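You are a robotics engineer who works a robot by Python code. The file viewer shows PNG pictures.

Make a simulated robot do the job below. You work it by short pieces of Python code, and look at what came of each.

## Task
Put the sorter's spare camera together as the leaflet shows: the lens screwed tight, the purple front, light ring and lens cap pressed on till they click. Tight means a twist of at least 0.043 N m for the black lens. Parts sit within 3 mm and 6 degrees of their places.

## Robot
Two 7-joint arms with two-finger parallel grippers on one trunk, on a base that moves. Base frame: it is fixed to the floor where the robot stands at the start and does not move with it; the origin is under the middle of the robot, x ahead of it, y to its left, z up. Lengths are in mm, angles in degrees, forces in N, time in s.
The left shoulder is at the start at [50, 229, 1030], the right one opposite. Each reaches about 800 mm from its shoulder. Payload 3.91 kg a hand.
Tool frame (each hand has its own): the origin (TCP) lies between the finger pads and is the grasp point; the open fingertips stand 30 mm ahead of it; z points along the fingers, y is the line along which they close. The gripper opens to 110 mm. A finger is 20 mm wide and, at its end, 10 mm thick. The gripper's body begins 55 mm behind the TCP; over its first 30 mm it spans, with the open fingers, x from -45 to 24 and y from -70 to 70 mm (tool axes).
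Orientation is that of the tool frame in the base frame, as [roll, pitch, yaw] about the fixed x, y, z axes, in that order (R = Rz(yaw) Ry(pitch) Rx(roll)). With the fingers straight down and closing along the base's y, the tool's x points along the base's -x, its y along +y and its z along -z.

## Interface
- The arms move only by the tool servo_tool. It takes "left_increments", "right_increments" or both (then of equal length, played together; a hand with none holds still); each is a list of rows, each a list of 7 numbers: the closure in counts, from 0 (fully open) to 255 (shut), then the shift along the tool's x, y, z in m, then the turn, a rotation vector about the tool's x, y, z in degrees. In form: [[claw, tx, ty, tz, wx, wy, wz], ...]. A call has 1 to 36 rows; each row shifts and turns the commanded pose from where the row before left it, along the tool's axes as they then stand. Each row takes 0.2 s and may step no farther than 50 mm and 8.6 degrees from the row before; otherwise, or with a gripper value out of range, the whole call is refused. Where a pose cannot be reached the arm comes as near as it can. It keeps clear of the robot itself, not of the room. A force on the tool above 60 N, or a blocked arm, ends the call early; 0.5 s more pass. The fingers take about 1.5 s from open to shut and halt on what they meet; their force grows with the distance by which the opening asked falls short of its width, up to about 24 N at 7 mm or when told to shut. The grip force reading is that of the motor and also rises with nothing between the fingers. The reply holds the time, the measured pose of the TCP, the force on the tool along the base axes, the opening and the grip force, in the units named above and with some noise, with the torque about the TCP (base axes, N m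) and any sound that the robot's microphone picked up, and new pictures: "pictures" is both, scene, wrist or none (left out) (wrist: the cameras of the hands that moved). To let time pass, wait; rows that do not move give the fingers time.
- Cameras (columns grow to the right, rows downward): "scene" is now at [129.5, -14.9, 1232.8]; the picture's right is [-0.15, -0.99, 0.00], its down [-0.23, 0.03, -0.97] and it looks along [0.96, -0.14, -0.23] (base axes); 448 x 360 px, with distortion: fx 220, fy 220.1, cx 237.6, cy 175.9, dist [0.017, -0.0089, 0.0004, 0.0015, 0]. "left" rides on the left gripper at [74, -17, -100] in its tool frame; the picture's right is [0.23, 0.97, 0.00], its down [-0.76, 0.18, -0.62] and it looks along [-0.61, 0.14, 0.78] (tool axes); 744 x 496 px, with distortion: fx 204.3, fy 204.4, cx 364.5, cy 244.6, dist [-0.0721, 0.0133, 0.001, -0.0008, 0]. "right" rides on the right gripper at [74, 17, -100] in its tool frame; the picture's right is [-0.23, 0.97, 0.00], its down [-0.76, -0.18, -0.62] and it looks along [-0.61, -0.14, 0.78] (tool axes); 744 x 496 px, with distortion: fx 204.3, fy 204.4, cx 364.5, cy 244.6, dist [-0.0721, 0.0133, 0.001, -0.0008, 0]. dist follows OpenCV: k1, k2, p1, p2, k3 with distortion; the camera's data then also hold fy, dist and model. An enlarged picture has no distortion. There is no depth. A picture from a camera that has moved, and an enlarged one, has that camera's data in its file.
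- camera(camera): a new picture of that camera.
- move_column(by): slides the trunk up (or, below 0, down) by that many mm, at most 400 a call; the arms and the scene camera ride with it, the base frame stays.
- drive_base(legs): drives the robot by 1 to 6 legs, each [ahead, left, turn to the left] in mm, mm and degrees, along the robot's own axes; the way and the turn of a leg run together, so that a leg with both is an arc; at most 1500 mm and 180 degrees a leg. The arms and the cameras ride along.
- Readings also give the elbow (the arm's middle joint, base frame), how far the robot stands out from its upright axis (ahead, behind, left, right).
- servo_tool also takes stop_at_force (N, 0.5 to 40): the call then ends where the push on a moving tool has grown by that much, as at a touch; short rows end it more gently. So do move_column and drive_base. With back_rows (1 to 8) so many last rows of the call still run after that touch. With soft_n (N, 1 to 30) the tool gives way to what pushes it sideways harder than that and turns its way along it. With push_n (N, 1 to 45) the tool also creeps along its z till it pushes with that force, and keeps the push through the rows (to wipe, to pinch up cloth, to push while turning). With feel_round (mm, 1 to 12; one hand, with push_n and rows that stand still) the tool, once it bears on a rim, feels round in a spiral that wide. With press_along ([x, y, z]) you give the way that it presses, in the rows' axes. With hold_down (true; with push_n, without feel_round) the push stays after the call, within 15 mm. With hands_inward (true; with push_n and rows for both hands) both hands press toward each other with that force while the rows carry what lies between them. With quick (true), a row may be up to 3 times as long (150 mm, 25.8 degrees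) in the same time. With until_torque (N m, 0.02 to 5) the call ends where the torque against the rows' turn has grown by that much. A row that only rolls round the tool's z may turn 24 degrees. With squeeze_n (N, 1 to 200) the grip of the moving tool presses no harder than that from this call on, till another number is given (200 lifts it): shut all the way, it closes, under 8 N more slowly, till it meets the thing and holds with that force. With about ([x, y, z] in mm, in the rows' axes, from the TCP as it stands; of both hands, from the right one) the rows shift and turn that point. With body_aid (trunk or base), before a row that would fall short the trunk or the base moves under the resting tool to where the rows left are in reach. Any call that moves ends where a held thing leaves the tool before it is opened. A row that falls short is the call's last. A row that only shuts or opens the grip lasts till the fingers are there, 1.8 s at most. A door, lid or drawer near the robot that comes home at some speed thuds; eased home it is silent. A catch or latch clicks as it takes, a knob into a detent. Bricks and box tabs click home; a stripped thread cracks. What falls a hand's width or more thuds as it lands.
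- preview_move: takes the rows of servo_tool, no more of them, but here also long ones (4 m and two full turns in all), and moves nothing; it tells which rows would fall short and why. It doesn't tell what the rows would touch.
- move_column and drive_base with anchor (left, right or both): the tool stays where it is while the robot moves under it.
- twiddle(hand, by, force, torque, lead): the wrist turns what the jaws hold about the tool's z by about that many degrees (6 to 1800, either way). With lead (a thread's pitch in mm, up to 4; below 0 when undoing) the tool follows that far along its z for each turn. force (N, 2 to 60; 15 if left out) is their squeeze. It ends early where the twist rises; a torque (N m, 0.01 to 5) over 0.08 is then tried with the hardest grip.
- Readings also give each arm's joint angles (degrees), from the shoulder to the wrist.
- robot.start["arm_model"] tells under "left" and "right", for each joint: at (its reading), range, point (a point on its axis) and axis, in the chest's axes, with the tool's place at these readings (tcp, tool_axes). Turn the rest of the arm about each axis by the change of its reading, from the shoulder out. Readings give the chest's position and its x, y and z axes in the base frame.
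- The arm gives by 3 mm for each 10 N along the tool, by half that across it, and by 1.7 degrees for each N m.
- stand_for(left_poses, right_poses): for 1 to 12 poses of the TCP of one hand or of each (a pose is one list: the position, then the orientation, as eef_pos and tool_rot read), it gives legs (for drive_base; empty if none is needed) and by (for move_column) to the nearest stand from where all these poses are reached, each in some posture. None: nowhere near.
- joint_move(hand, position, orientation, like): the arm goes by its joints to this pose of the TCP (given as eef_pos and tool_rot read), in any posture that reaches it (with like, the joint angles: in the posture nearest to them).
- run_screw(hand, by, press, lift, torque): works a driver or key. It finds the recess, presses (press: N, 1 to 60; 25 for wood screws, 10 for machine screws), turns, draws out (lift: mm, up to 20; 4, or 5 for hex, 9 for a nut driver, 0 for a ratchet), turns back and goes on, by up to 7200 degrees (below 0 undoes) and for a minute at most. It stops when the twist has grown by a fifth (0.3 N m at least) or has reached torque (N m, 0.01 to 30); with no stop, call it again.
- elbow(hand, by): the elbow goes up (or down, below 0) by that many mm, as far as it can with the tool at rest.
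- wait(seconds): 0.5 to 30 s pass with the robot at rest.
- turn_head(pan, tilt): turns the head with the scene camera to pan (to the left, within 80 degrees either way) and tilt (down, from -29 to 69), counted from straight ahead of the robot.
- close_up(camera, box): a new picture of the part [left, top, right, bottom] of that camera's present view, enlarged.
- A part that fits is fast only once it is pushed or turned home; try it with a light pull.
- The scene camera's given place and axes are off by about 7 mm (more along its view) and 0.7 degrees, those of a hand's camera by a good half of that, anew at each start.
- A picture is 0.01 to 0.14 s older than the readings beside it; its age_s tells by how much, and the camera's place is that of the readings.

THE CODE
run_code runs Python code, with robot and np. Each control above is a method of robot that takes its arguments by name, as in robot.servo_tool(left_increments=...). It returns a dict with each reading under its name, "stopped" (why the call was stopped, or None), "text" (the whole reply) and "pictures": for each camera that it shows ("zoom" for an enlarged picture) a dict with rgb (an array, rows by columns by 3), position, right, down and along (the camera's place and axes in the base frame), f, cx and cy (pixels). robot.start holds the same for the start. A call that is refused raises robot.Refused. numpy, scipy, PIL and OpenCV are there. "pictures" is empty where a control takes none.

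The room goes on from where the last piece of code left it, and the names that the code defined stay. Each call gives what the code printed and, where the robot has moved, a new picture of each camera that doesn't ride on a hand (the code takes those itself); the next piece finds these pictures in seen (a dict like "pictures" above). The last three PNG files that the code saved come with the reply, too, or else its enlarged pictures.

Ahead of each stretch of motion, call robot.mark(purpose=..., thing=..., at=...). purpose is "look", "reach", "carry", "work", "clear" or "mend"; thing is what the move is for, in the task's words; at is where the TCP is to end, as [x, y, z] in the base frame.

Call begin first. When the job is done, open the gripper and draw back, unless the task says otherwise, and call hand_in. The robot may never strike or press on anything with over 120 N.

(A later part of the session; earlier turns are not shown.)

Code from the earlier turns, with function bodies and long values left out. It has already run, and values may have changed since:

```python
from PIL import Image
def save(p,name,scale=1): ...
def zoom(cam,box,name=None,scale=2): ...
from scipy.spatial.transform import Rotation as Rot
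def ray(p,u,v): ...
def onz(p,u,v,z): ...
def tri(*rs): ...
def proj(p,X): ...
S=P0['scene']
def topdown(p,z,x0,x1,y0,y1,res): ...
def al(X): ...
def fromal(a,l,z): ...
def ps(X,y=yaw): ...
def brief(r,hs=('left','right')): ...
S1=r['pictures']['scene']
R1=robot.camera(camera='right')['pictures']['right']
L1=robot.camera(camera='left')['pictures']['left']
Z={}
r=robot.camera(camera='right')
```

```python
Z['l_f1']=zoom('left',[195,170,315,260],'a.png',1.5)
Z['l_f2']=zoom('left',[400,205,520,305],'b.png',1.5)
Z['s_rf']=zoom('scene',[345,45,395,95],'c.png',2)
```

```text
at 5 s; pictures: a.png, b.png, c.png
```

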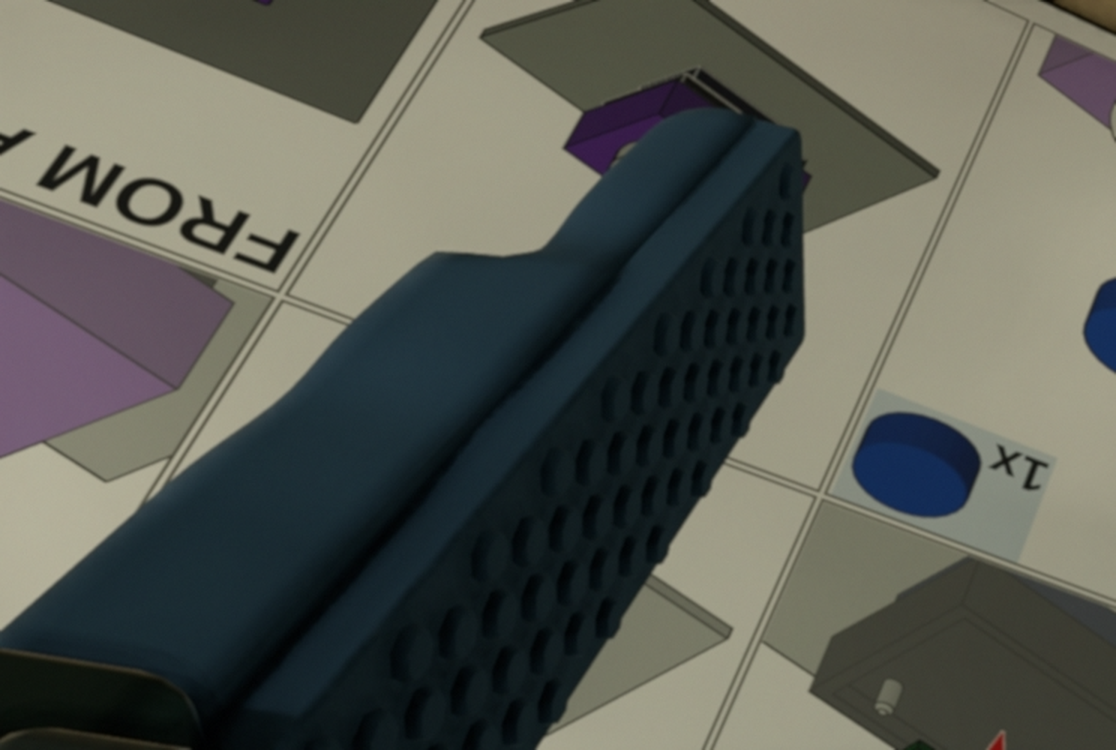

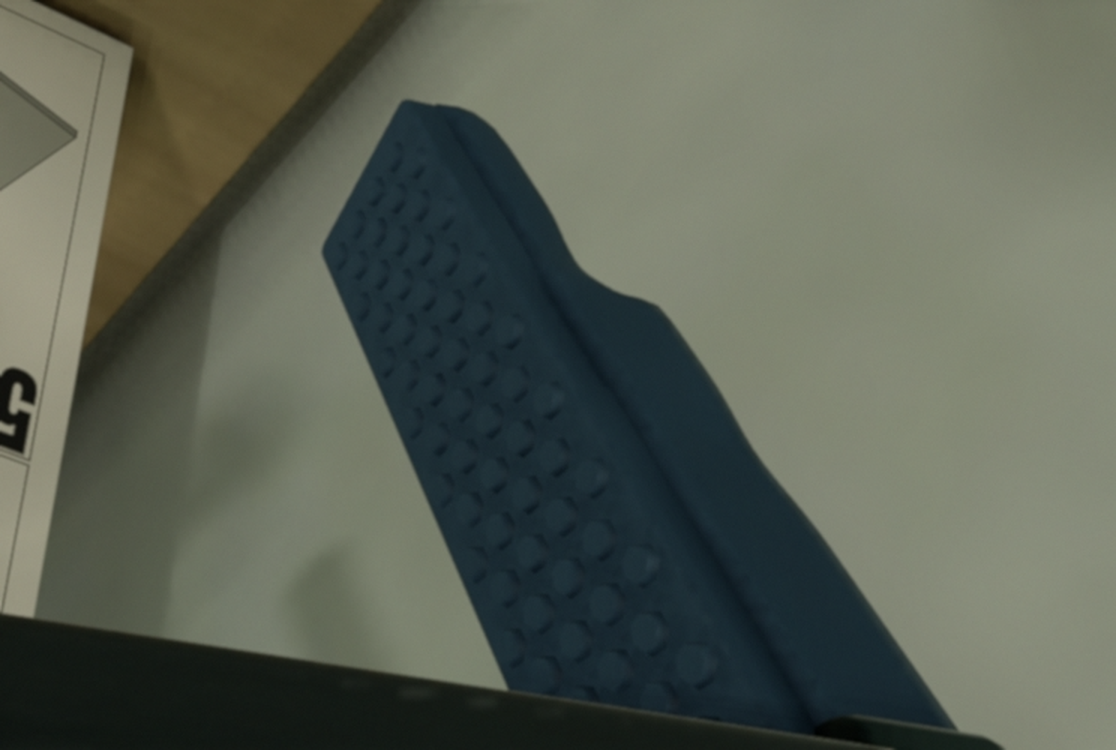

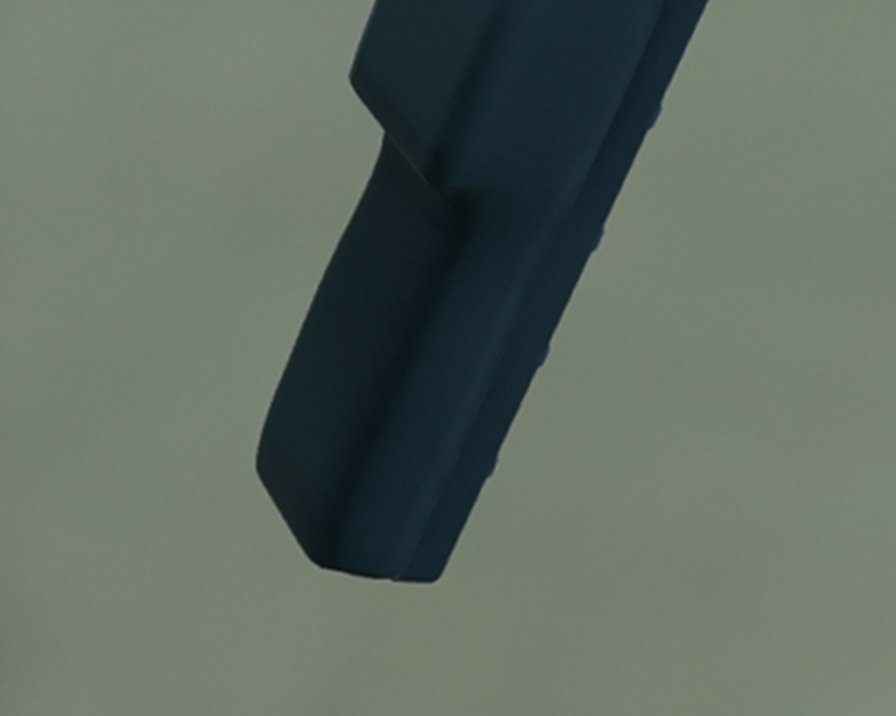

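```python
from scipy.optimize import least_squares
def Rm(rpy): return Rot.from_euler('xyz',rpy,degrees=True).as_matrix()
def Rv(v): return Rot.from_rotvec(np.radians(v)).as_matrix()
def camR(p):
    M=np.stack([p['right'],p['down'],p['along']],1); U,_,Vt=np.linalg.svd(M); return U@Vt
def nomR(s):
    az=np.radians(13.18); el=np.radians(38.54)
    al_=np.array([-np.sin(el)*np.cos(az),-s*np.sin(el)*np.sin(az),np.cos(el)]); ri=np.array([-s*np.sin(az),np.cos(az),0]); return np.stack([ri,np.cross(al_,ri),al_],1)
NOM={'right':(np.array([73.6,17.2,-99.5]),nomR(1)),'left':(np.array([73.6,-17.2,-99.5]),nomR(-1))}
VIEWS={}   # id -> dict(cam,pos,R,sig)  (for hands: tool pose; scene: camera pose)
def addview(vid,cam,p,reads=()):
    if cam=='scene': VIEWS[vid]=dict(cam=cam,pos=np.array(p['position'],float),R=camR(p),sig=0.5); return
    t,Rn=NOM[cam]; Rt=camR(p)@Rn.T; pos=[np.array(p['position'])-Rt@t]+[np.array(x,float) for x in reads]
    VIEWS[vid]=dict(cam=cam,pos=np.mean(pos,0),R=Rt,sig=0.55/np.sqrt(len(pos)))
addview('s1','scene',S1); addview('r1','right',R1,[[937.1,-413.1,1090.5],[938.3,-413.3,1091.2]]); addview('l1','left',L1,[[1099.8,-26.1,1104.7],[1100.3,-26.9,1104.4]])
for v in VIEWS.values(): print(v['pos'],Rot.from_matrix(v['R']).as_euler('xyz',degrees=True))
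PAR={}  # name -> [value, prior, sigma]
def par(n,v,s=1e3): PAR[n]=[float(v),float(v),s]
for c,s,a in [('scene',5,0.6),('left',2.5,0.35),('right',2.5,0.35)]:
    for i in range(3): par(f'{c}.t{i}',0,s); par(f'{c}.r{i}',0,a)
def ensure_views():
    for vid,v in VIEWS.items():
        if f'{vid}.t0' not in PAR:
            for i in range(3): par(f'{vid}.t{i}',0,v['sig']); par(f'{vid}.r{i}',0,0.04)
def vec(P,n): return np.array([P[n+'0'],P[n+'1'],P[n+'2']])
def toolpose(P,vid):
    v=VIEWS[vid]; return v['pos']+vec(P,vid+'.t'), Rv(vec(P,vid+'.r'))@v['R']
def campose(P,vid):
    c=VIEWS[vid]['cam']; pos,R=toolpose(P,vid)
    if c!='scene':
        t,Rn=NOM[c]; pos=pos+R@t; R=R@Rn
    return pos+R@vec(P,c+'.t'), R@Rv(vec(P,c+'.r'))
OBS=[]
def obs(vid,z,scale,fn,u,v,sig=1.5,name=''):
    x=((u+.5)/scale-.5-z['cx'])/z['f']; y=((v+.5)/scale-.5-z['cy'])/z['f']
    OBS.append(dict(vid=vid,fn=fn,xy=np.array([x,y]),w=1/np.hypot(sig/scale/z['f'],0.0002),name=name))
def body(o,fx):
    def fn(P):
        l=np.array(fx(P),float); c,s=np.cos(np.radians(P[o+'.yaw'])),np.sin(np.radians(P[o+'.yaw']))
        return np.array([P[o+'.x']+c*l[0]-s*l[1],P[o+'.y']+s*l[0]+c*l[1],P['ZT']+l[2]])
    return fn
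def rect(o,k,sx,sy,zk=None): return body(o,lambda P:(sx*P[k+'.dx']/2,sy*P[k+'.dy']/2,P[(k+'.z')] if zk is None else zk))
def intool(vid,fx):
    def fn(P):
        pos,R=toolpose(P,vid); return pos+R@np.array(fx(P),float)
    return fn
def cur(): return {k:v[0] for k,v in PAR.items()}
def solve(verbose=True):
    ensure_views(); names=list(PAR); x0=np.array([PAR[n][0] for n in names]); pr=np.array([PAR[n][1] for n in names]); sg=np.array([PAR[n][2] for n in names])
    def res(x):
        P=dict(zip(names,x)); cp={v:campose(P,v) for v in VIEWS}; out=[]
        for o in OBS:
            pos,R=cp[o['vid']]; c=(o['fn'](P)-pos)@R; out.append((c[:2]/c[2]-o['xy'])*o['w'])
        return np.concatenate(out+[(x-pr)/sg])
    s=least_squares(res,x0,loss='soft_l1',f_scale=2.0,x_scale='jac')
    for n,x in zip(names,s.x): PAR[n][0]=x
    global SD
    SD=dict(zip(names,np.sqrt(np.diag(np.linalg.inv(s.jac.T@s.jac)))))
    e=np.linalg.norm(s.fun[:2*len(OBS)].reshape(-1,2),axis=1)
    if verbose: print('rms',np.sqrt((e**2).mean()),[(o['vid'],o['name'],round(x,1)) for o,x in zip(OBS,e) if x>2.8])
def show(*pre):
    for p in pre: print('  '.join(f"{n}={PAR[n][0]:.2f}({SD[n]:.2f})" for n in PAR if n.startswith(p)))
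par('ZT',818)
for o,x,y,yw in [('base',925,-24,0),('board',851,-511,0),('purple',1200,-400,-25),('lens',880,-174,-10),('ring',1054,-78,0),('cap',1053,44,0)]:
    par(o+'.x',x);par(o+'.y',y);par(o+'.yaw',yw)
for k,dx,dy,z in [('plate',100,120,5),('tray',45,55,30),('pcb',36,44,1.6),('blk',18,18,12),('lid',50,60,20),('hold',40,40,10)]:
    par(k+'.dx',dx);par(k+'.dy',dy);par(k+'.z',z)
PAR['pcb.z'][2]=0.2
for n,v in [('pin.x',13),('pin.y',17),('pin.z',32),('hole.x',13),('hole.y',17),('boss.z',30),('glass.z',30),('ringt.z',7),('capt.z',10),('blk.ox',0)]: par(n,v)
par('fin.x',10,0.3);par('fin.y',55.3,0.3);par('fin.z',30,0.3)
FL,FR,NR,NL=(1,1),(1,-1),(-1,-1),(-1,1)
def rects(vid,zk,sc,o,k,d,sig=1.5,z=None):
    for c,(u,v) in d.items(): obs(vid,Z[zk],sc,rect(o,k,*c,zk=z),u,v,sig,f'{k}{c}')
pin=lambda s:body('base',lambda P:(P['pin.x'],s*P['pin.y'],P['pin.z']))
hole=lambda s,o='board':body(o,lambda P:(P['hole.x'],s*P['hole.y'],P['pcb.z']))
ctr=lambda o,k:body(o,lambda P:(0,0,P[k]))
rects('s1','s_base',2,'base','plate',{FL:(255,116),FR:(866,183),NR:(711,601),NL:(15,515)},3)
rects('r1','r_base',1.5,'base','plate',{NR:(303,195),NL:(1003,40),FL:(676,622),FR:(118,723)},3)
rects('l1','l_base',1.5,'base','plate',{FR:(141,447),FL:(733,685)},3)
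rects('s1','s_base',2,'base','tray',{FL:(331,141),FR:(611,172),NL:(225,325)},3)
rects('r1','r_base',1.5,'base','tray',{NL:(850,252),FL:(697,526),FR:(427,577),NR:(543,313)},3)
rects('l1','l_base',1.5,'base','tray',{NL:(747,55),FL:(641,425),FR:(354,297)},3)
for vid,zk,sc,a,b in [('s1','s_base',2,(353,175),(540,195)),('r1','r_base',1.5,(692,481),(507,517)),('l1','l_base',1.5,(613,328),(420,242))]:
    obs(vid,Z[zk],sc,pin(1),*a,name='pinL');obs(vid,Z[zk],sc,pin(-1),*b,name='pinR')
rects('s1','s_board',2,'board','pcb',{FL:(103,110),FR:(686,234),NR:(820,640),NL:(196,501)},2)
rects('r1','r_board',1.5,'board','pcb',{NR:(263,189),NL:(758,156),FL:(863,616),FR:(404,646)},2)
rects('s1','s_board',2,'board','blk',{FL:(392,192),FR:(611,239),NR:(671,429),NL:(444,380)},3)
rects('r1','r_board',1.5,'board','blk',{NR:(414,317),NL:(596,306),FL:(655,524),FR:(476,537)},3)
obs('s1',Z['s_board'],2,hole(1),189,181,name='hole');obs('r1',Z['r_board'],1.5,hole(1),791,552,name='hole');obs('r1',Z['r_board'],1.5,hole(-1),440,574,name='hole')
rects('s1','s_purple',2,'purple','lid',{FL:(351,111),FR:(788,291),NR:(600,472),NL:(154,277)},2)
rects('s1','s_purple',2,'purple','lid',{NL:(120,412),NR:(553,604)},4,z=0)
rects('r1','r_purple',1.5,'purple','lid',{NR:(440,288),NL:(849,427),FR:(273,546)},2)
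rects('r1','r_purple',1.5,'purple','lid',{NR:(435,188),NL:(823,320)},4,z=0)
rects('l1','l_purple',1.5,'purple','lid',{NR:(416,152),FR:(288,470)},2)
rects('l1','l_purple',1.5,'purple','lid',{NR:(598,118)},5,z=0)
obs('s1',Z['s_purple'],2,ctr('purple','boss.z'),497,205,name='boss');obs('l1',Z['l_purple'],1.5,ctr('purple','boss.z'),586,563,5,name='boss')
rects('s1','s_lens',2,'lens','hold',{FL:(332,130),FR:(746,261),NR:(581,642),NL:(143,496)},2)
rects('s1','s_lens',2,'lens','hold',{NL:(152,570),NR:(581,712)},3,z=0)
rects('r1','r_lens',1.5,'lens','hold',{NR:(452,157),NL:(797,179),FL:(615,632),FR:(298,614)},2)
rects('r1','r_lens',1.5,'lens','hold',{NR:(399,172),FR:(253,613)},3,z=0)
par('glass.x',0,1);par('glass.y',0,1)
gl=body('lens',lambda P:(P['glass.x'],P['glass.y'],P['glass.z']))
obs('s1',Z['s_lens'],2,gl,439,226,name='glass');obs('r1',Z['r_lens'],1.5,gl,659,391,name='glass')
obs('s1',Z['s_ring'],2,ctr('ring','ringt.z'),453,342,name='ring');obs('r1',Z['r_ring'],1.5,ctr('ring','ringt.z'),245,454,name='ring');obs('l1',Z['l_ring'],1.5,ctr('ring','ringt.z'),215,315,name='ring')
obs('s1',Z['s_cap'],2,ctr('cap','capt.z'),443,333,3,name='cap');obs('r1',Z['r_ring'],1.5,ctr('cap','capt.z'),930,312,3,name='cap');obs('l1',Z['l_ring'],1.5,ctr('cap','capt.z'),847,481,3,name='cap')
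fin=lambda vid,sx,sy:intool(vid,lambda P:(sx*P['fin.x'],sy*P['fin.y'],P['fin.z']))
obs('r1',Z['r_f1'],1.5,fin('r1',1,-1),638,96,4,'fin');obs('r1',Z['r_f1'],1.5,fin('r1',-1,-1),724,252,4,'fin')
obs('r1',Z['r_f2'],1.5,fin('r1',1,1),185,142,4,'fin');obs('r1',Z['r_f2'],1.5,fin('r1',-1,1),185,350,4,'fin')
obs('l1',Z['l_f1'],1.5,fin('l1',1,-1),800,131,4,'fin');obs('l1',Z['l_f1'],1.5,fin('l1',-1,-1),805,341,4,'fin')
obs('l1',Z['l_f2'],1.5,fin('l1',1,1),404,98,4,'fin');obs('l1',Z['l_f2'],1.5,fin('l1',-1,1),321,250,4,'fin')
obs('s1',Z['s_rf'],2,fin('r1',1,1),438,584,8,'fin')
solve(); show('scene','left','right','ZT','base','plate','tray','pin','board','pcb','blk','hole','purple','lid','boss','lens','hold','glass','ring','cap','fin')
```

```text
[ 675.  -226.6 1175.1] [-137.97   -0.    -85.52]
[ 937.8  -413.31 1090.84] [-179.96    0.01  179.64]
[1100.2   -26.22 1104.45] [-179.97    0.04  179.6 ]
rms 0.6405886826455663 []
scene.t0=-0.51(1.16)  scene.r0=-0.37(0.09)  scene.t1=-2.02(0.84)  scene.r1=0.30(0.12)  scene.t2=-4.43(0.96)  scene.r2=-0.18(0.09)
left.t0=0.41(0.34)  left.r0=0.12(0.21)  left.t1=1.09(0.58)  left.r1=0.23(0.11)  left.t2=4.69(0.82)  left.r2=-0.02(0.11)
right.t0=1.60(0.36)  right.r0=-0.29(0.13)  right.t1=4.46(0.47)  right.r1=0.60(0.11)  right.t2=-0.78(0.70)  right.r2=0.15(0.10)
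ZT=799.33(1.09)
base.x=949.80(0.94)  base.y=-30.63(0.67)  base.yaw=-3.41(0.15)
plate.dx=98.94(0.42)  plate.dy=129.26(0.51)  plate.z=6.77(0.59)
tray.dx=44.82(0.31)  tray.dy=55.15(0.39)  tray.z=33.74(0.56)
pin.x=13.07(0.16)  pin.y=18.06(0.13)  pin.z=36.36(0.51)
board.x=869.33(0.88)  board.y=-537.12(0.81)  board.yaw=-10.31(0.16)
pcb.dx=37.80(0.17)  pcb.dy=47.89(0.21)  pcb.z=1.60(0.20)
blk.dx=17.65(0.19)  blk.dy=17.43(0.20)  blk.z=12.93(0.28)  blk.ox=-0.00(1000.00)
hole.x=13.00(0.11)  hole.y=18.02(0.11)
purple.x=1229.30(1.25)  purple.y=-420.37(0.79)  purple.yaw=-37.27(0.19)
lid.dx=51.31(0.31)  lid.dy=61.60(0.25)  lid.z=20.78(0.36)
boss.z=32.26(0.42)
lens.x=898.00(0.78)  lens.y=-184.82(0.54)  lens.yaw=-15.76(0.18)
hold.dx=39.89(0.16)  hold.dy=39.74(0.17)  hold.z=11.86(0.33)
glass.z=35.28(0.42)  glass.x=-0.03(0.13)  glass.y=-0.02(0.20)
ring.x=1080.37(1.02)  ring.y=-86.07(0.56)  ring.yaw=0.00(1000.00)  ringt.z=8.36(0.54)
cap.x=1079.77(1.19)  cap.y=40.14(0.93)  cap.yaw=-0.00(1000.00)  capt.z=10.73(0.82)
fin.x=9.89(0.14)  fin.y=55.82(0.26)  fin.z=30.03(0.30)
at 5 s; pictures: none, as the robot has not moved
```

```python
def fix(vid,z):
    pos,R=campose(cur(),vid); q=dict(z); q.update(position=pos,right=R[:,0],down=R[:,1],along=R[:,2]); return q
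def px(vid,z,sc,u,v,h): return onz(fix(vid,z),(u+.5)/sc-.5,(v+.5)/sc-.5,PAR['ZT'][0]+h)
def rr(vid,z,sc,u,v): return ray(fix(vid,z),(u+.5)/sc-.5,(v+.5)/sc-.5)
def ortho(vid,z,c,h,half,res=0.1,gam=1.0):
    q=fix(vid,z); im=topdown(q,PAR['ZT'][0]+h,c[0]-half,c[0]+half,c[1]-half,c[1]+half,res)
    return (255*(im/255.)**gam).astype(np.uint8)
print('wall',al(px('s1',Z['s_purple'],2,0,68,0)),al(px('s1',Z['s_purple'],2,895,237,0)))
print('wall',al(px('l1',Z['l_purple'],1.5,0,600,0)),al(px('l1',Z['l_purple'],1.5,385,749,0)))
print('leaflet bottom right',al(px('r1',Z['r_f2'],1.5,75,432,0)),al(px('s1',S1,2.5,714,362,0)),'left',al(px('s1',S1,2.5,361,292,0)))
X,e=tri(rr('s1',S1,2.5,794,19),rr('l1',L1,1.5,73,427)); print('leaflet top right',al(X),e)
print('left wall',al(px('s1',S1,2.5,55,497,0)),al(px('s1',S1,2.5,355,258,0)))
print('edge',al(px('s1',S1,2.5,265,585,0)),al(px('s1',S1,2.5,525,690,0)))
P=cur(); print('purple',al(np.array([P['purple.x'],P['purple.y'],0])))
Z['s_gap']=zoom('scene',[265,60,365,150],'a.png',2)
Z['r_gap']=zoom('right',[350,200,470,280],'b.png',1.5)
ims=[ortho('s1',Z['s_ring'],(P['ring.x'],P['ring.y']),8,25,.125),ortho('s1',Z['s_cap'],(P['cap.x'],P['cap.y']),11,25,.125),ortho('s1',Z['s_purple'],(P['purple.x'],P['purple.y']),32.2,25,.125),
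     ortho('s1',Z['s_lens'],(P['lens.x'],P['lens.y']),35.2,25,.125,.5),ortho('s1',Z['s_lens'],(P['lens.x'],P['lens.y']),28,25,.125,.5),ortho('r1',Z['r_lens'],(P['lens.x'],P['lens.y']),28,25,.125,.5)]
ims=[i[:400,:400] for i in ims]
Image.fromarray(np.vstack([np.hstack(ims[:3]),np.hstack(ims[3:])])).save('c.png')
```

```text
wall [1362.05   -3.17  799.33] [1363.11 -124.83  799.33]
wall [1363.09 -161.35  799.33] [1363.25 -122.94  799.33]
leaflet bottom right [1169.28    3.35  799.33] [1176.86    0.6   799.33] left [1154.3   428.53  799.33]
leaflet top right [1317.34    7.89 1065.2 ] [0.86, 0.86]
left wall [809.83 483.11 799.33] [1216.79  482.99  799.33]
edge [806.65 261.12 799.33] [805.9   47.72 799.33]
purple [1297.31  -69.77    0.  ]
at 5 s; pictures: a.png, b.png, c.png
```

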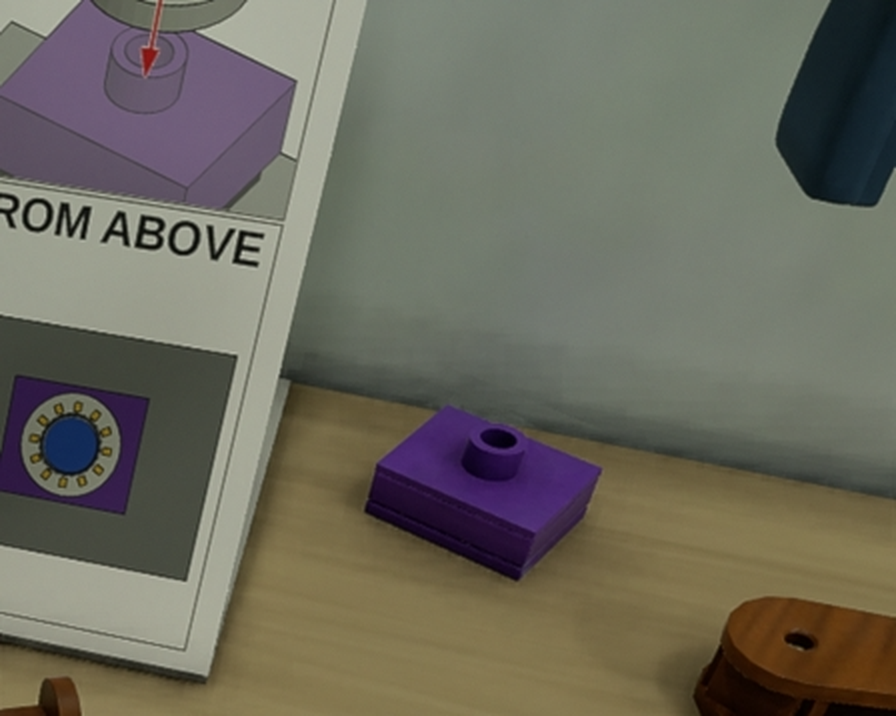

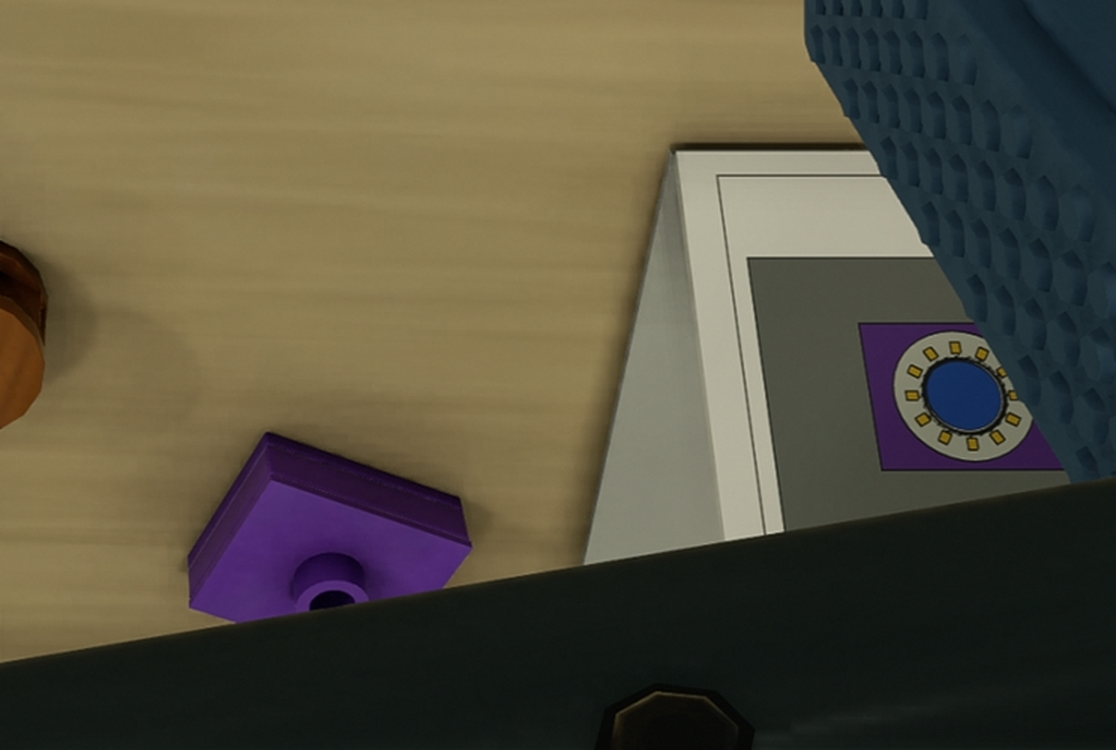

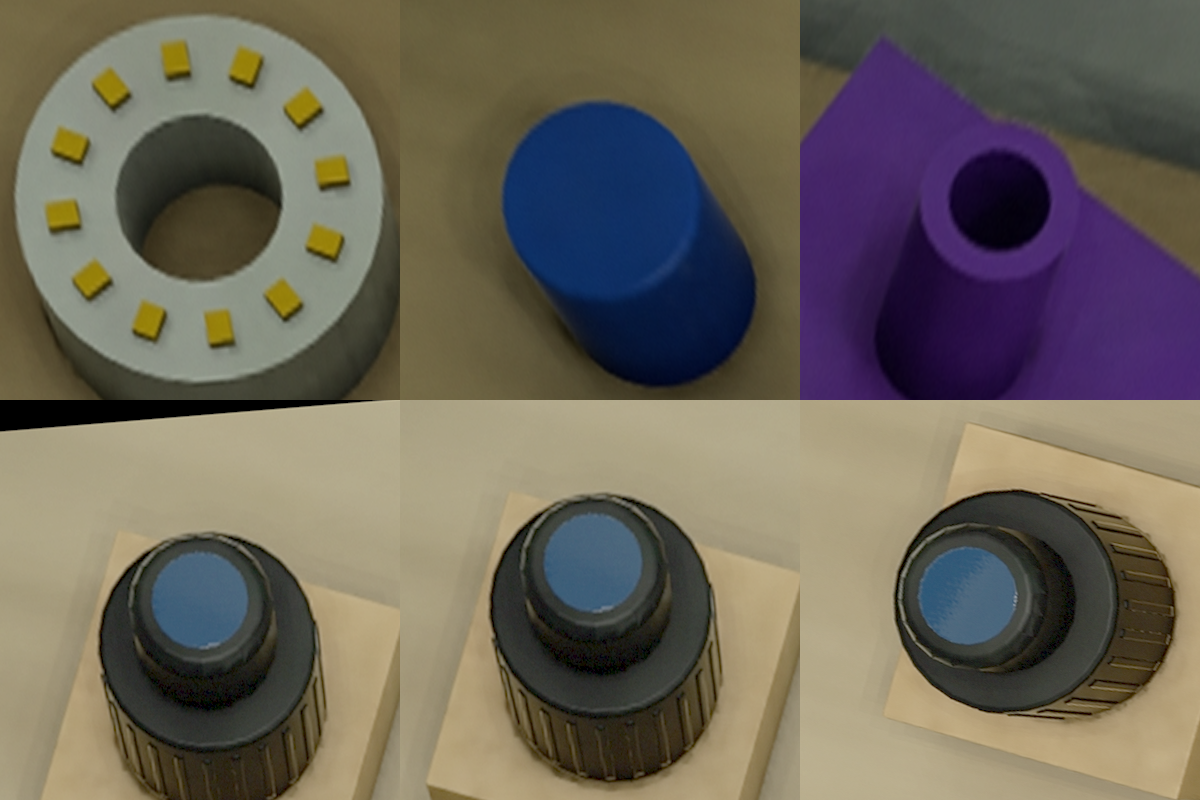

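```python
from scipy.spatial.transform import Slerp
from scipy.ndimage import gaussian_filter1d
ST={}
def upd(r):
    for h in ('left','right'):
        if h+'_eef_pos' in r: ST[h]=dict(pos=np.array(r[h+'_eef_pos'],float),R=Rm(r[h+'_tool_rot']),w=r[h+'_gripper_width'],c=ST.get(h,{}).get('c',0))
ST['right']=dict(pos=VIEWS['r1']['pos'].copy(),R=VIEWS['r1']['R'].copy(),w=110,c=0)
ST['left']=dict(pos=VIEWS['l1']['pos'].copy(),R=VIEWS['l1']['R'].copy(),w=110,c=0)
def cnt(w): return float(np.clip(255*(1-w/110),0,255))
def down(yaw,lean=0): return Rv([0,0,yaw])@Rv([0,-lean,0])@np.diag([-1.,1,-1])
def rows_from(poses,cs,p0,R0):
    rows=[]
    for (p,R),c in zip(poses,cs):
        rows.append([float(c)]+list(map(float,R0.T@(p-p0)/1000))+list(map(float,Rot.from_matrix(R0.T@R).as_rotvec(degrees=True)))); p0,R0=p,R
    return rows
def plan(h,wps,w=None,v=36,wv=6.5,n=None,rnd=25,gspan=(0,0.7),start=None):
    p0,R0=(ST[h]['pos'],ST[h]['R']) if start is None else start
    ps_=[p0]+[np.array(x[0],float) for x in wps]; Rs=[R0]
    for x in wps: Rs.append(Rs[-1] if x[1] is None else x[1])
    d=[max(np.linalg.norm(ps_[i+1]-ps_[i]),np.degrees(Rot.from_matrix(Rs[i].T@Rs[i+1]).magnitude())*v/wv,1e-3) for i in range(len(wps))]
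    s=np.r_[0,np.cumsum(d)]; Ltot=s[-1]; N=600; ss=np.linspace(0,Ltot,N)
    Pp=np.stack([np.interp(ss,s,[p[k] for p in ps_]) for k in range(3)],1)
    if len(wps)>1 and rnd>0:
        ext=np.vstack([2*Pp[0]-Pp[:0:-1],Pp,2*Pp[-1]-Pp[-2::-1]]); Pp=gaussian_filter1d(ext,rnd/2/Ltot*N,axis=0)[N-1:2*N-1]
    sl=Slerp(s,Rot.from_matrix(np.array(Rs)))
    if n is None: n=int(max(3,np.ceil(Ltot/v+2)))
    wts=np.minimum(1,np.minimum((np.arange(n)+.7)/2.5,(n-np.arange(n)-.4)/3)); t=np.cumsum(wts)/wts.sum()
    poses=[(np.array([np.interp(x*Ltot,ss,Pp[:,k]) for k in range(3)]),sl(min(x*Ltot,Ltot)).as_matrix()) for x in t]; poses[-1]=(ps_[-1],Rs[-1])
    c0=ST[h]['c']; c1=c0 if w is None else cnt(w)
    cs=[c0+(c1-c0)*np.clip(((i+1)/n-gspan[0])/(gspan[1]-gspan[0]),0,1) for i in range(n)]
    return rows_from(poses,cs,p0,R0)
def go(h,rows,show_=True,**kw):
    r=robot.servo_tool(**{h+'_increments':rows},pictures='none',**kw); upd(r); ST[h]['c']=rows[-1][0]
    if show_:
        brief(r,(h,))
        ex=[l for l in r['text'].split('\n') if not l.startswith(('time','left_','right_','trunk','robot x','stands','chest','head'))]
        if ex: print(ex)
    return r
def prev(h,rows): print(robot.preview_move(**{h+'_increments':rows})['text'])
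def rpy(R): return Rot.from_matrix(R).as_euler('xyz',degrees=True)
P=cur(); ZT=P['ZT']
print('brown top',tri(ray(S,876/2.5-.3,558/2.5-.3),rr('r1',R1,1.5,338,32)))
print('stand top',tri(rr('s1',S1,2.5,650,368),rr('r1',R1,1.5,712,268)))
B=np.array([P['board.x'],P['board.y'],ZT]); C=np.array([P['base.x'],P['base.y'],ZT]); U=np.array([P['purple.x'],P['purple.y'],ZT])
Rb=down(P['board.yaw']); Rc=down(P['base.yaw']); print(rpy(Rb),rpy(down(4,22)),down(4,22)[:,2])
seq=[(B+[0,0,80],Rb),(B+[0,0,35],Rb),(B+[0,0,100],Rb),(C+[0,0,100],Rc),(C+[0,0,63],Rc),(C+[0,0,110],Rc),(U+[-90,-30,140],down(4,22)),(U+[-11,0,54],down(4,22)),(U+[-90,-30,140],down(4,22)),(C+[-9,-7,110],down(38,22)),(C+[-9,-7,80],down(38,22))]
prev('right',rows_from(seq,[0]*len(seq),ST['right']['pos'],ST['right']['R']))
```

```text
brown top (array([ 778.35, -514.55,  894.14]), [5.13, 5.13])
stand top (array([1022.8 , -246.69,  880.47]), [0.14, 0.14])
[-180.      0.    169.69] [-180.   22. -176.] [ 0.37  0.03 -0.93]
every row is in reach
at 5 s; pictures: scene
```

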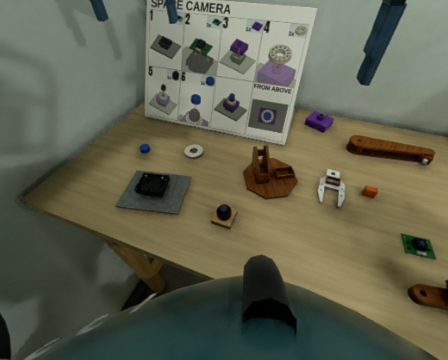

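```python
import os; print(sorted(os.listdir('.'))[:60])
addview('s0','scene',S); ensure_views()
q=fix('s0',S); print(proj(q,B+[0,0,2])*2.5+.75,proj(q,[P['ring.x'],P['ring.y'],ZT+8])*2.5+.75)
Z['r_brown']=zoom('right',[170,0,300,87],'a.png',1.5)
```

```text
['.link', '.mark', '.new', '.shown', 'a.png', 'b.png', 'c.png', 'now.json', 'pics', 'printed.txt']
[[843.75 581.97]] [[554.59 540.75]]
at 5 s; pictures: a.png
```

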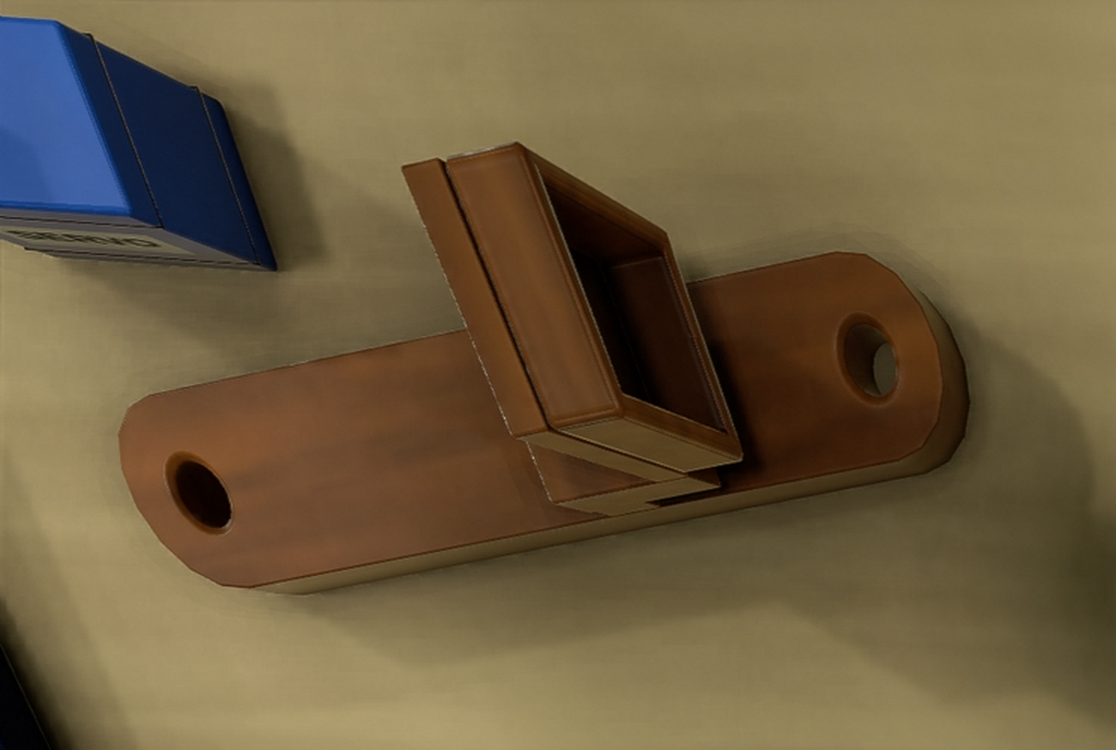

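```python
print(tri(ray(fix('s0',S),346.6-.5,222.1-.5),rr('r1',Z['r_brown'],1.5,622,412)))
print(tri(ray(fix('s0',S),350.1-.5,225.4-.5),rr('r1',Z['r_brown'],1.5,518,143)))
# hand camera housing, seen in the start picture
q=fix('s0',S); 
for u,v in [(884,385),(890,432),(960,448),(984,410),(978,360),(905,352)]:
    o,d=ray(q,u/2.5-.3,v/2.5-.3); print((o+d*(295-o[0])/d[0])-np.array([377.2,-176.7,1090.3]))
print('body')
for u,v in [(720,395),(722,452),(745,498),(970,495),(968,425),(780,335),(795,200),(955,190)]:
    o,d=ray(q,u/2.5-.3,v/2.5-.3); print((o+d*(365-o[0])/d[0])-np.array([377.2,-176.7,1090.3]))
```

```text
(array([ 797.59, -517.3 ,  884.57]), [0.66, 0.66])
(array([ 772.14, -514.26,  884.54]), [1.5, 1.5])
[-82.2   37.85 119.39]
[-82.2   33.24 102.94]
[-82.2    5.11  96.24]
[-82.2   -1.81 109.82]
[-82.2    3.93 127.39]
[-82.2   31.78 130.39]
body
[-12.2   67.77 105.47]
[-12.2   65.11  78.26]
[-12.2   51.99  54.68]
[-12.2  -70.48  50.39]
[-12.2  -62.45  87.65]
[-12.2   41.   132.42]
[-12.2   39.51 189.32]
[-12.2  -35.67 195.41]
at 5 s; pictures: none, as the robot has not moved
```

```python
robot.mark(purpose='reach',thing='camera board',at=list(map(float,B+[0,0,36])))
rows=plan('right',[(B+[0,0,130],Rb),(B+[0,0,70],Rb)],w=34,v=32,gspan=(0,.8)); print(len(rows))
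r=go('right',rows)
R2=robot.camera(camera='right')['pictures']['right']; addview('r2','right',R2,[r['right_eef_pos']]); ensure_views()
save(R2,'a.png',1.5)
def boxat(vid,p,X,hw,hh=None):
    u,v=proj(fix(vid,p),X)[0]; H,W=p['rgb'].shape[:2]; hh=hw*H/W if hh is None else hh
    return [max(0,u-hw),max(0,v-hh),min(W,u+hw),min(H,v+hh)]
Z['r2_board']=zoom('right',boxat('r2',R2,B+[0,0,15],75),'b.png',1.5)
```

```text
11
t 7.5 stopped None
right [868.1, -535.4, 866.4] [-179.9, 0.0, 169.6] F [-0.1, -0.3, 0.3] T [0.01, 0.0, 0.0] w 33.9 g 0.0 elb [678.0, -766.1, 1061.5] q [123.4, 79.6, -119.3, 135.2, -83.5, 88.6, -116.0]
["right joints allow a turn about the tool's z of: [280.0, -50.0]"]
at 8 s; pictures: scene, a.png, b.png
```

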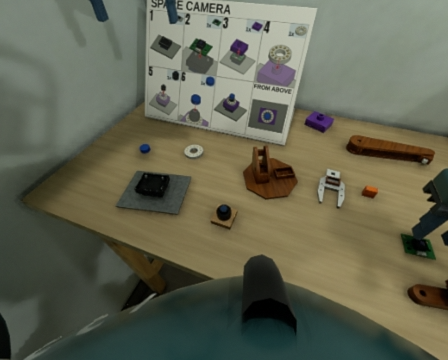

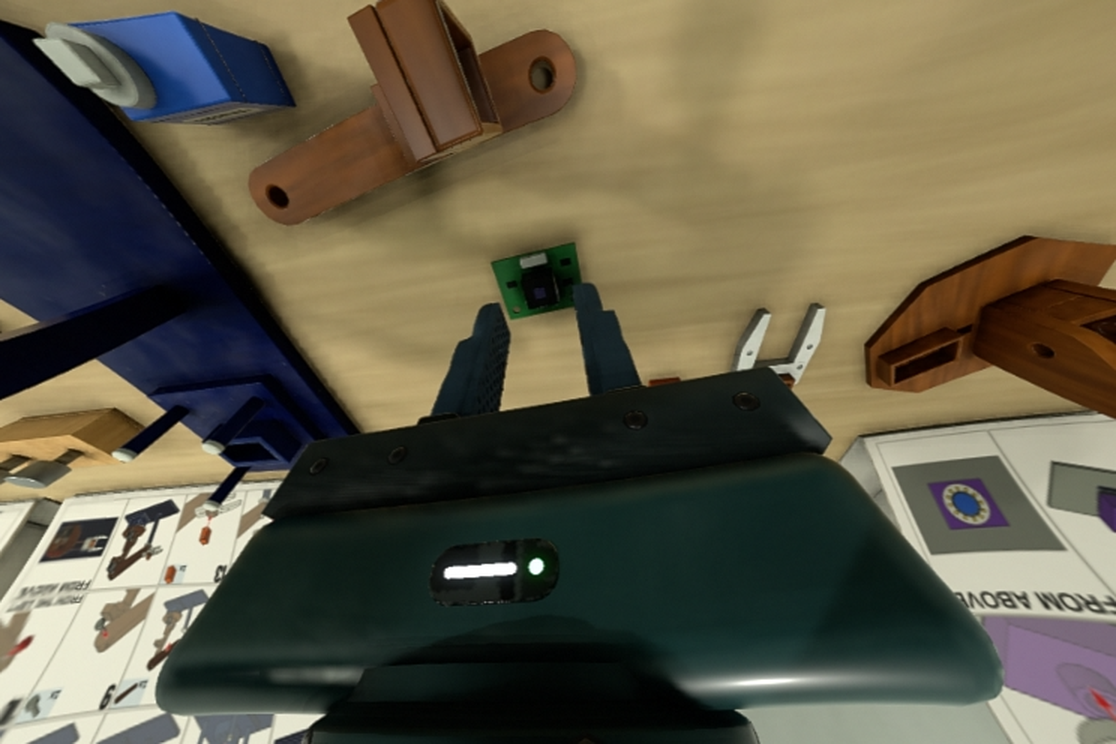

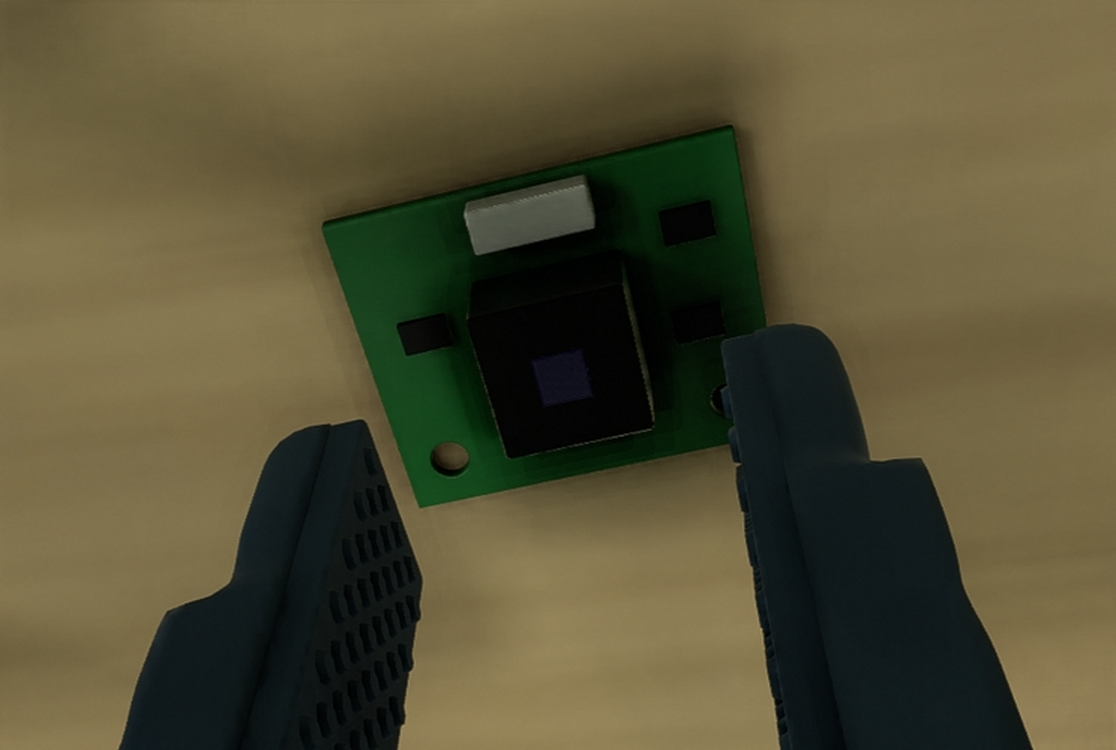

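```python
Z['s2_board']=zoom('scene',[396,215,448,262],'a.png',2)
rects('r2','r2_board',1.5,'board','pcb',{NR:(322,227),NL:(734,130),FR:(420,508)},2)
rects('r2','r2_board',1.5,'board','blk',{FR:(506,459),FL:(655,429),NR:(468,319),NL:(625,285)},3)
obs('r2',Z['r2_board'],1.5,hole(-1),449,459,name='hole')
finw=lambda vid,sx,sy,w:intool(vid,lambda P:(sx*P['fin.x'],sy*(P['fin.y']-55+w/2),P['fin.z']))
obs('r2',Z['r2_board'],1.5,finw('r2',1,-1,33.9),364,419,3,'fin');obs('r2',Z['r2_board'],1.5,finw('r2',-1,-1,33.9),422,580,4,'fin');obs('r2',Z['r2_board'],1.5,finw('r2',1,1,33.9),721,341,3,'fin')
solve(); show('scene','right','ZT','base','board','pcb','blk','hole','fin','r2')
def rel(vid,X):
    pos,R=toolpose(cur(),vid); return R.T@(np.array(X)-pos)
P=cur(); print(toolpose(P,'r2')[0],rpy(toolpose(P,'r2')[1]),rel('r2',[P['board.x'],P['board.y'],P['ZT']]))
```

```text
rms 0.6462938681339861 []
scene.t0=-0.45(0.95)  scene.r0=-0.36(0.08)  scene.t1=-2.14(0.79)  scene.r1=0.29(0.10)  scene.t2=-4.27(0.81)  scene.r2=-0.18(0.08)
right.t0=1.57(0.27)  right.r0=-0.31(0.10)  right.t1=4.45(0.37)  right.r1=0.62(0.09)  right.t2=-0.72(0.60)  right.r2=0.16(0.09)
ZT=799.58(0.86)
base.x=949.87(0.88)  base.y=-30.68(0.54)  base.yaw=-3.40(0.14)
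board.x=869.48(0.50)  board.y=-536.79(0.43)  board.yaw=-10.35(0.14)
pcb.dx=37.75(0.14)  pcb.dy=47.80(0.16)  pcb.z=1.59(0.19)
blk.dx=17.67(0.17)  blk.dy=17.52(0.18)  blk.z=12.88(0.27)  blk.ox=-0.00(1000.00)
hole.x=12.97(0.10)  hole.y=18.04(0.10)
fin.x=9.84(0.12)  fin.y=55.82(0.17)  fin.z=30.02(0.30)
r2.t0=-0.01(0.35)  r2.r0=-0.00(0.04)  r2.t1=-0.11(0.33)  r2.r1=0.00(0.04)  r2.t2=0.03(0.36)  r2.r2=0.01(0.04)
[ 868.31 -535.81  866.75] [-179.81    0.07  169.57] [-1.25 -0.53 67.17]
at 8 s; pictures: a.png
```

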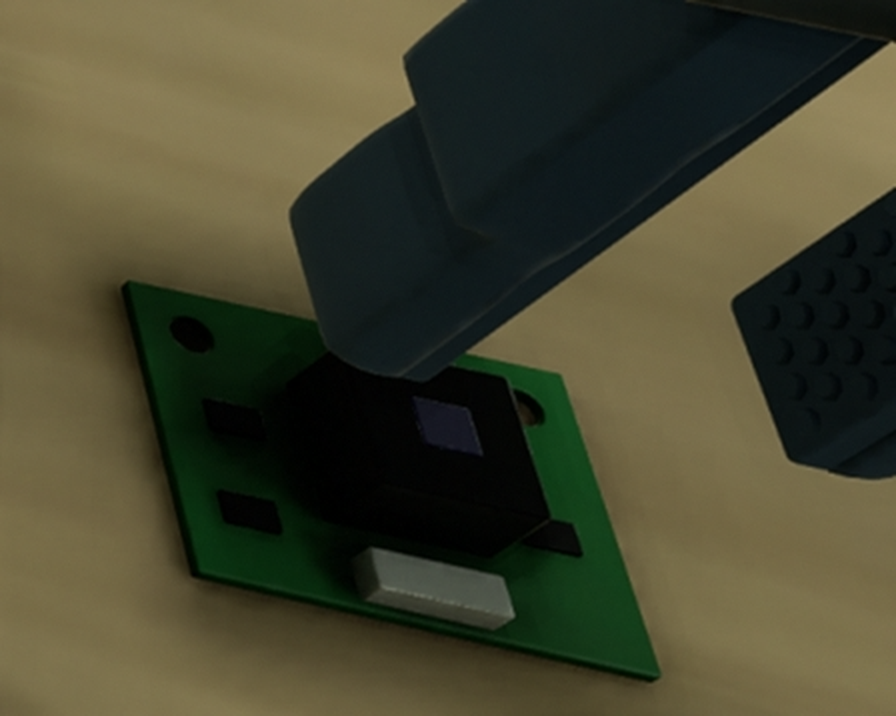

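```python
def sync(h,vid):
    ST[h]['pos'],ST[h]['R']=toolpose(cur(),vid)
sync('right','r2')
B=np.array([P['board.x'],P['board.y'],P['ZT']]); Rb=down(P['board.yaw']); ZT=P['ZT']
tgt=B+Rb@np.array([1.3,0,0])+[0,0,35.7]
r=go('right',plan('right',[(tgt,Rb)],w=27,n=5),stop_at_force=6)
print(tgt)
R3=robot.camera(camera='right')['pictures']['right']; addview('r3','right',R3,[r['right_eef_pos']]); ensure_views(); print(VIEWS['r3']['pos'])
Z['r3_board']=zoom('right',boxat('r3',R3,B+[0,0,10],75),'b.png',1.5)
```

```text
t 9.3 stopped None
right [867.6, -537.5, 837.8] [179.6, -0.1, 169.4] F [-0.5, 0.8, 0.2] T [0.0, 0.02, -0.01] w 27.3 g 0.0 elb [670.0, -765.1, 1055.4] q [118.9, 80.3, -121.5, 135.1, -88.5, 84.3, -116.5]
["right joints allow a turn about the tool's z of: [280.0, -50.0]"]
[ 868.2  -536.56  835.28]
[ 868.87 -537.15  837.6 ]
at 9 s; pictures: scene, b.png
```

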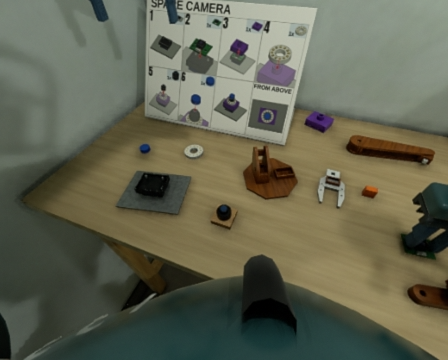

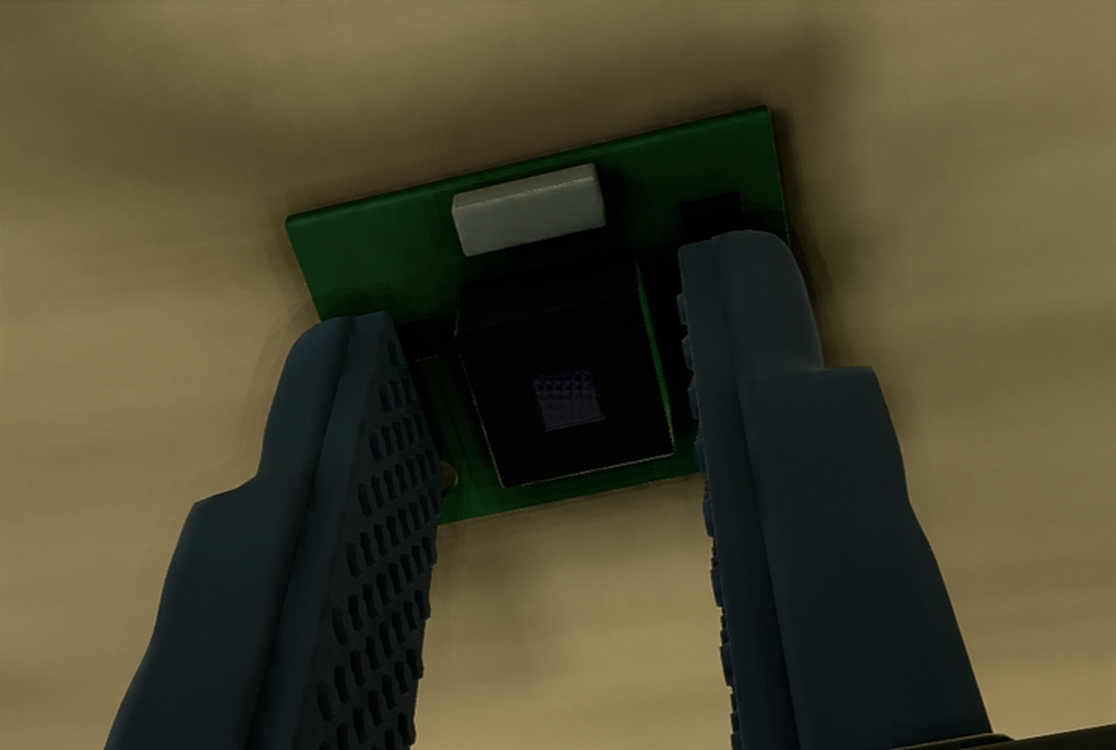

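```python
p2,R2_=toolpose(cur(),'r2'); Rb1=down(-10.31); p1=np.array([869.33,-537.12,869.33])
CMD={'right':(p1+Rb1@R2_.T@(tgt-p2),Rb1@R2_.T@Rb),'left':(VIEWS['l1']['pos'].copy(),VIEWS['l1']['R'].copy())}
print(CMD['right'][0],rpy(CMD['right'][1]))
_plan=plan
def plan(h,wps,**kw):
    kw.setdefault('start',CMD[h]); return _plan(h,wps,**kw)
def go(h,rows,show_=True,**kw):
    r=robot.servo_tool(**{h+'_increments':rows},pictures='none',**kw); upd(r); ST[h]['c']=rows[-1][0]
    p,R=CMD[h]
    for x in rows: p=p+R@np.array(x[1:4])*1000; R=R@Rv(x[4:7])
    CMD[h]=(p,R)
    if r['stopped'] or 'push_n' in kw or 'soft_n' in kw: CMD[h]=(ST[h]['pos'].copy(),ST[h]['R'].copy())
    if show_:
        brief(r,(h,)); print('cmd',CMD[h][0],rpy(CMD[h][1]))
        ex=[l for l in r['text'].split('\n') if not l.startswith(('time','left_','right_','trunk','robot x','stands','chest','head'))]
        if ex: print(ex)
    return r
def look(h,vid,r=None):
    p=robot.camera(camera=h)['pictures'][h]; addview(vid,h,p,[r[h+'_eef_pos']] if r else []); ensure_views(); print(vid,VIEWS[vid]['pos'],rpy(VIEWS[vid]['R'])); return p
rows=plan('right',[(tgt+[.5,-.2,0],Rb)],n=2)+[[255,0,0,0,0,0,0]]*2
r=go('right',rows,squeeze_n=16)
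R4=look('right','r4',r)
Z['r4_board']=zoom('right',boxat('r4',R4,B+[0,0,10],75),'b.png',1.5)
```

```text
[ 869.21 -537.76  837.86] [179.81  -0.07 169.77]
t 10.8 stopped None
right [868.6, -535.6, 834.1] [-179.9, -0.1, 169.5] F [-0.1, 0.8, 0.4] T [-0.01, 0.0, 0.01] w 17.2 g 13.8 elb [679.7, -763.1, 1054.2] q [118.4, 79.7, -121.7, 135.4, -89.2, 84.0, -115.7]
cmd [ 868.7  -536.76  835.28] [180.     0.   169.65]
["right joints allow a turn about the tool's z of: [280.0, -50.0]"]
r4 [ 868.95 -536.13  833.93] [-179.92    0.02  169.6 ]
at 11 s; pictures: scene, b.png
```

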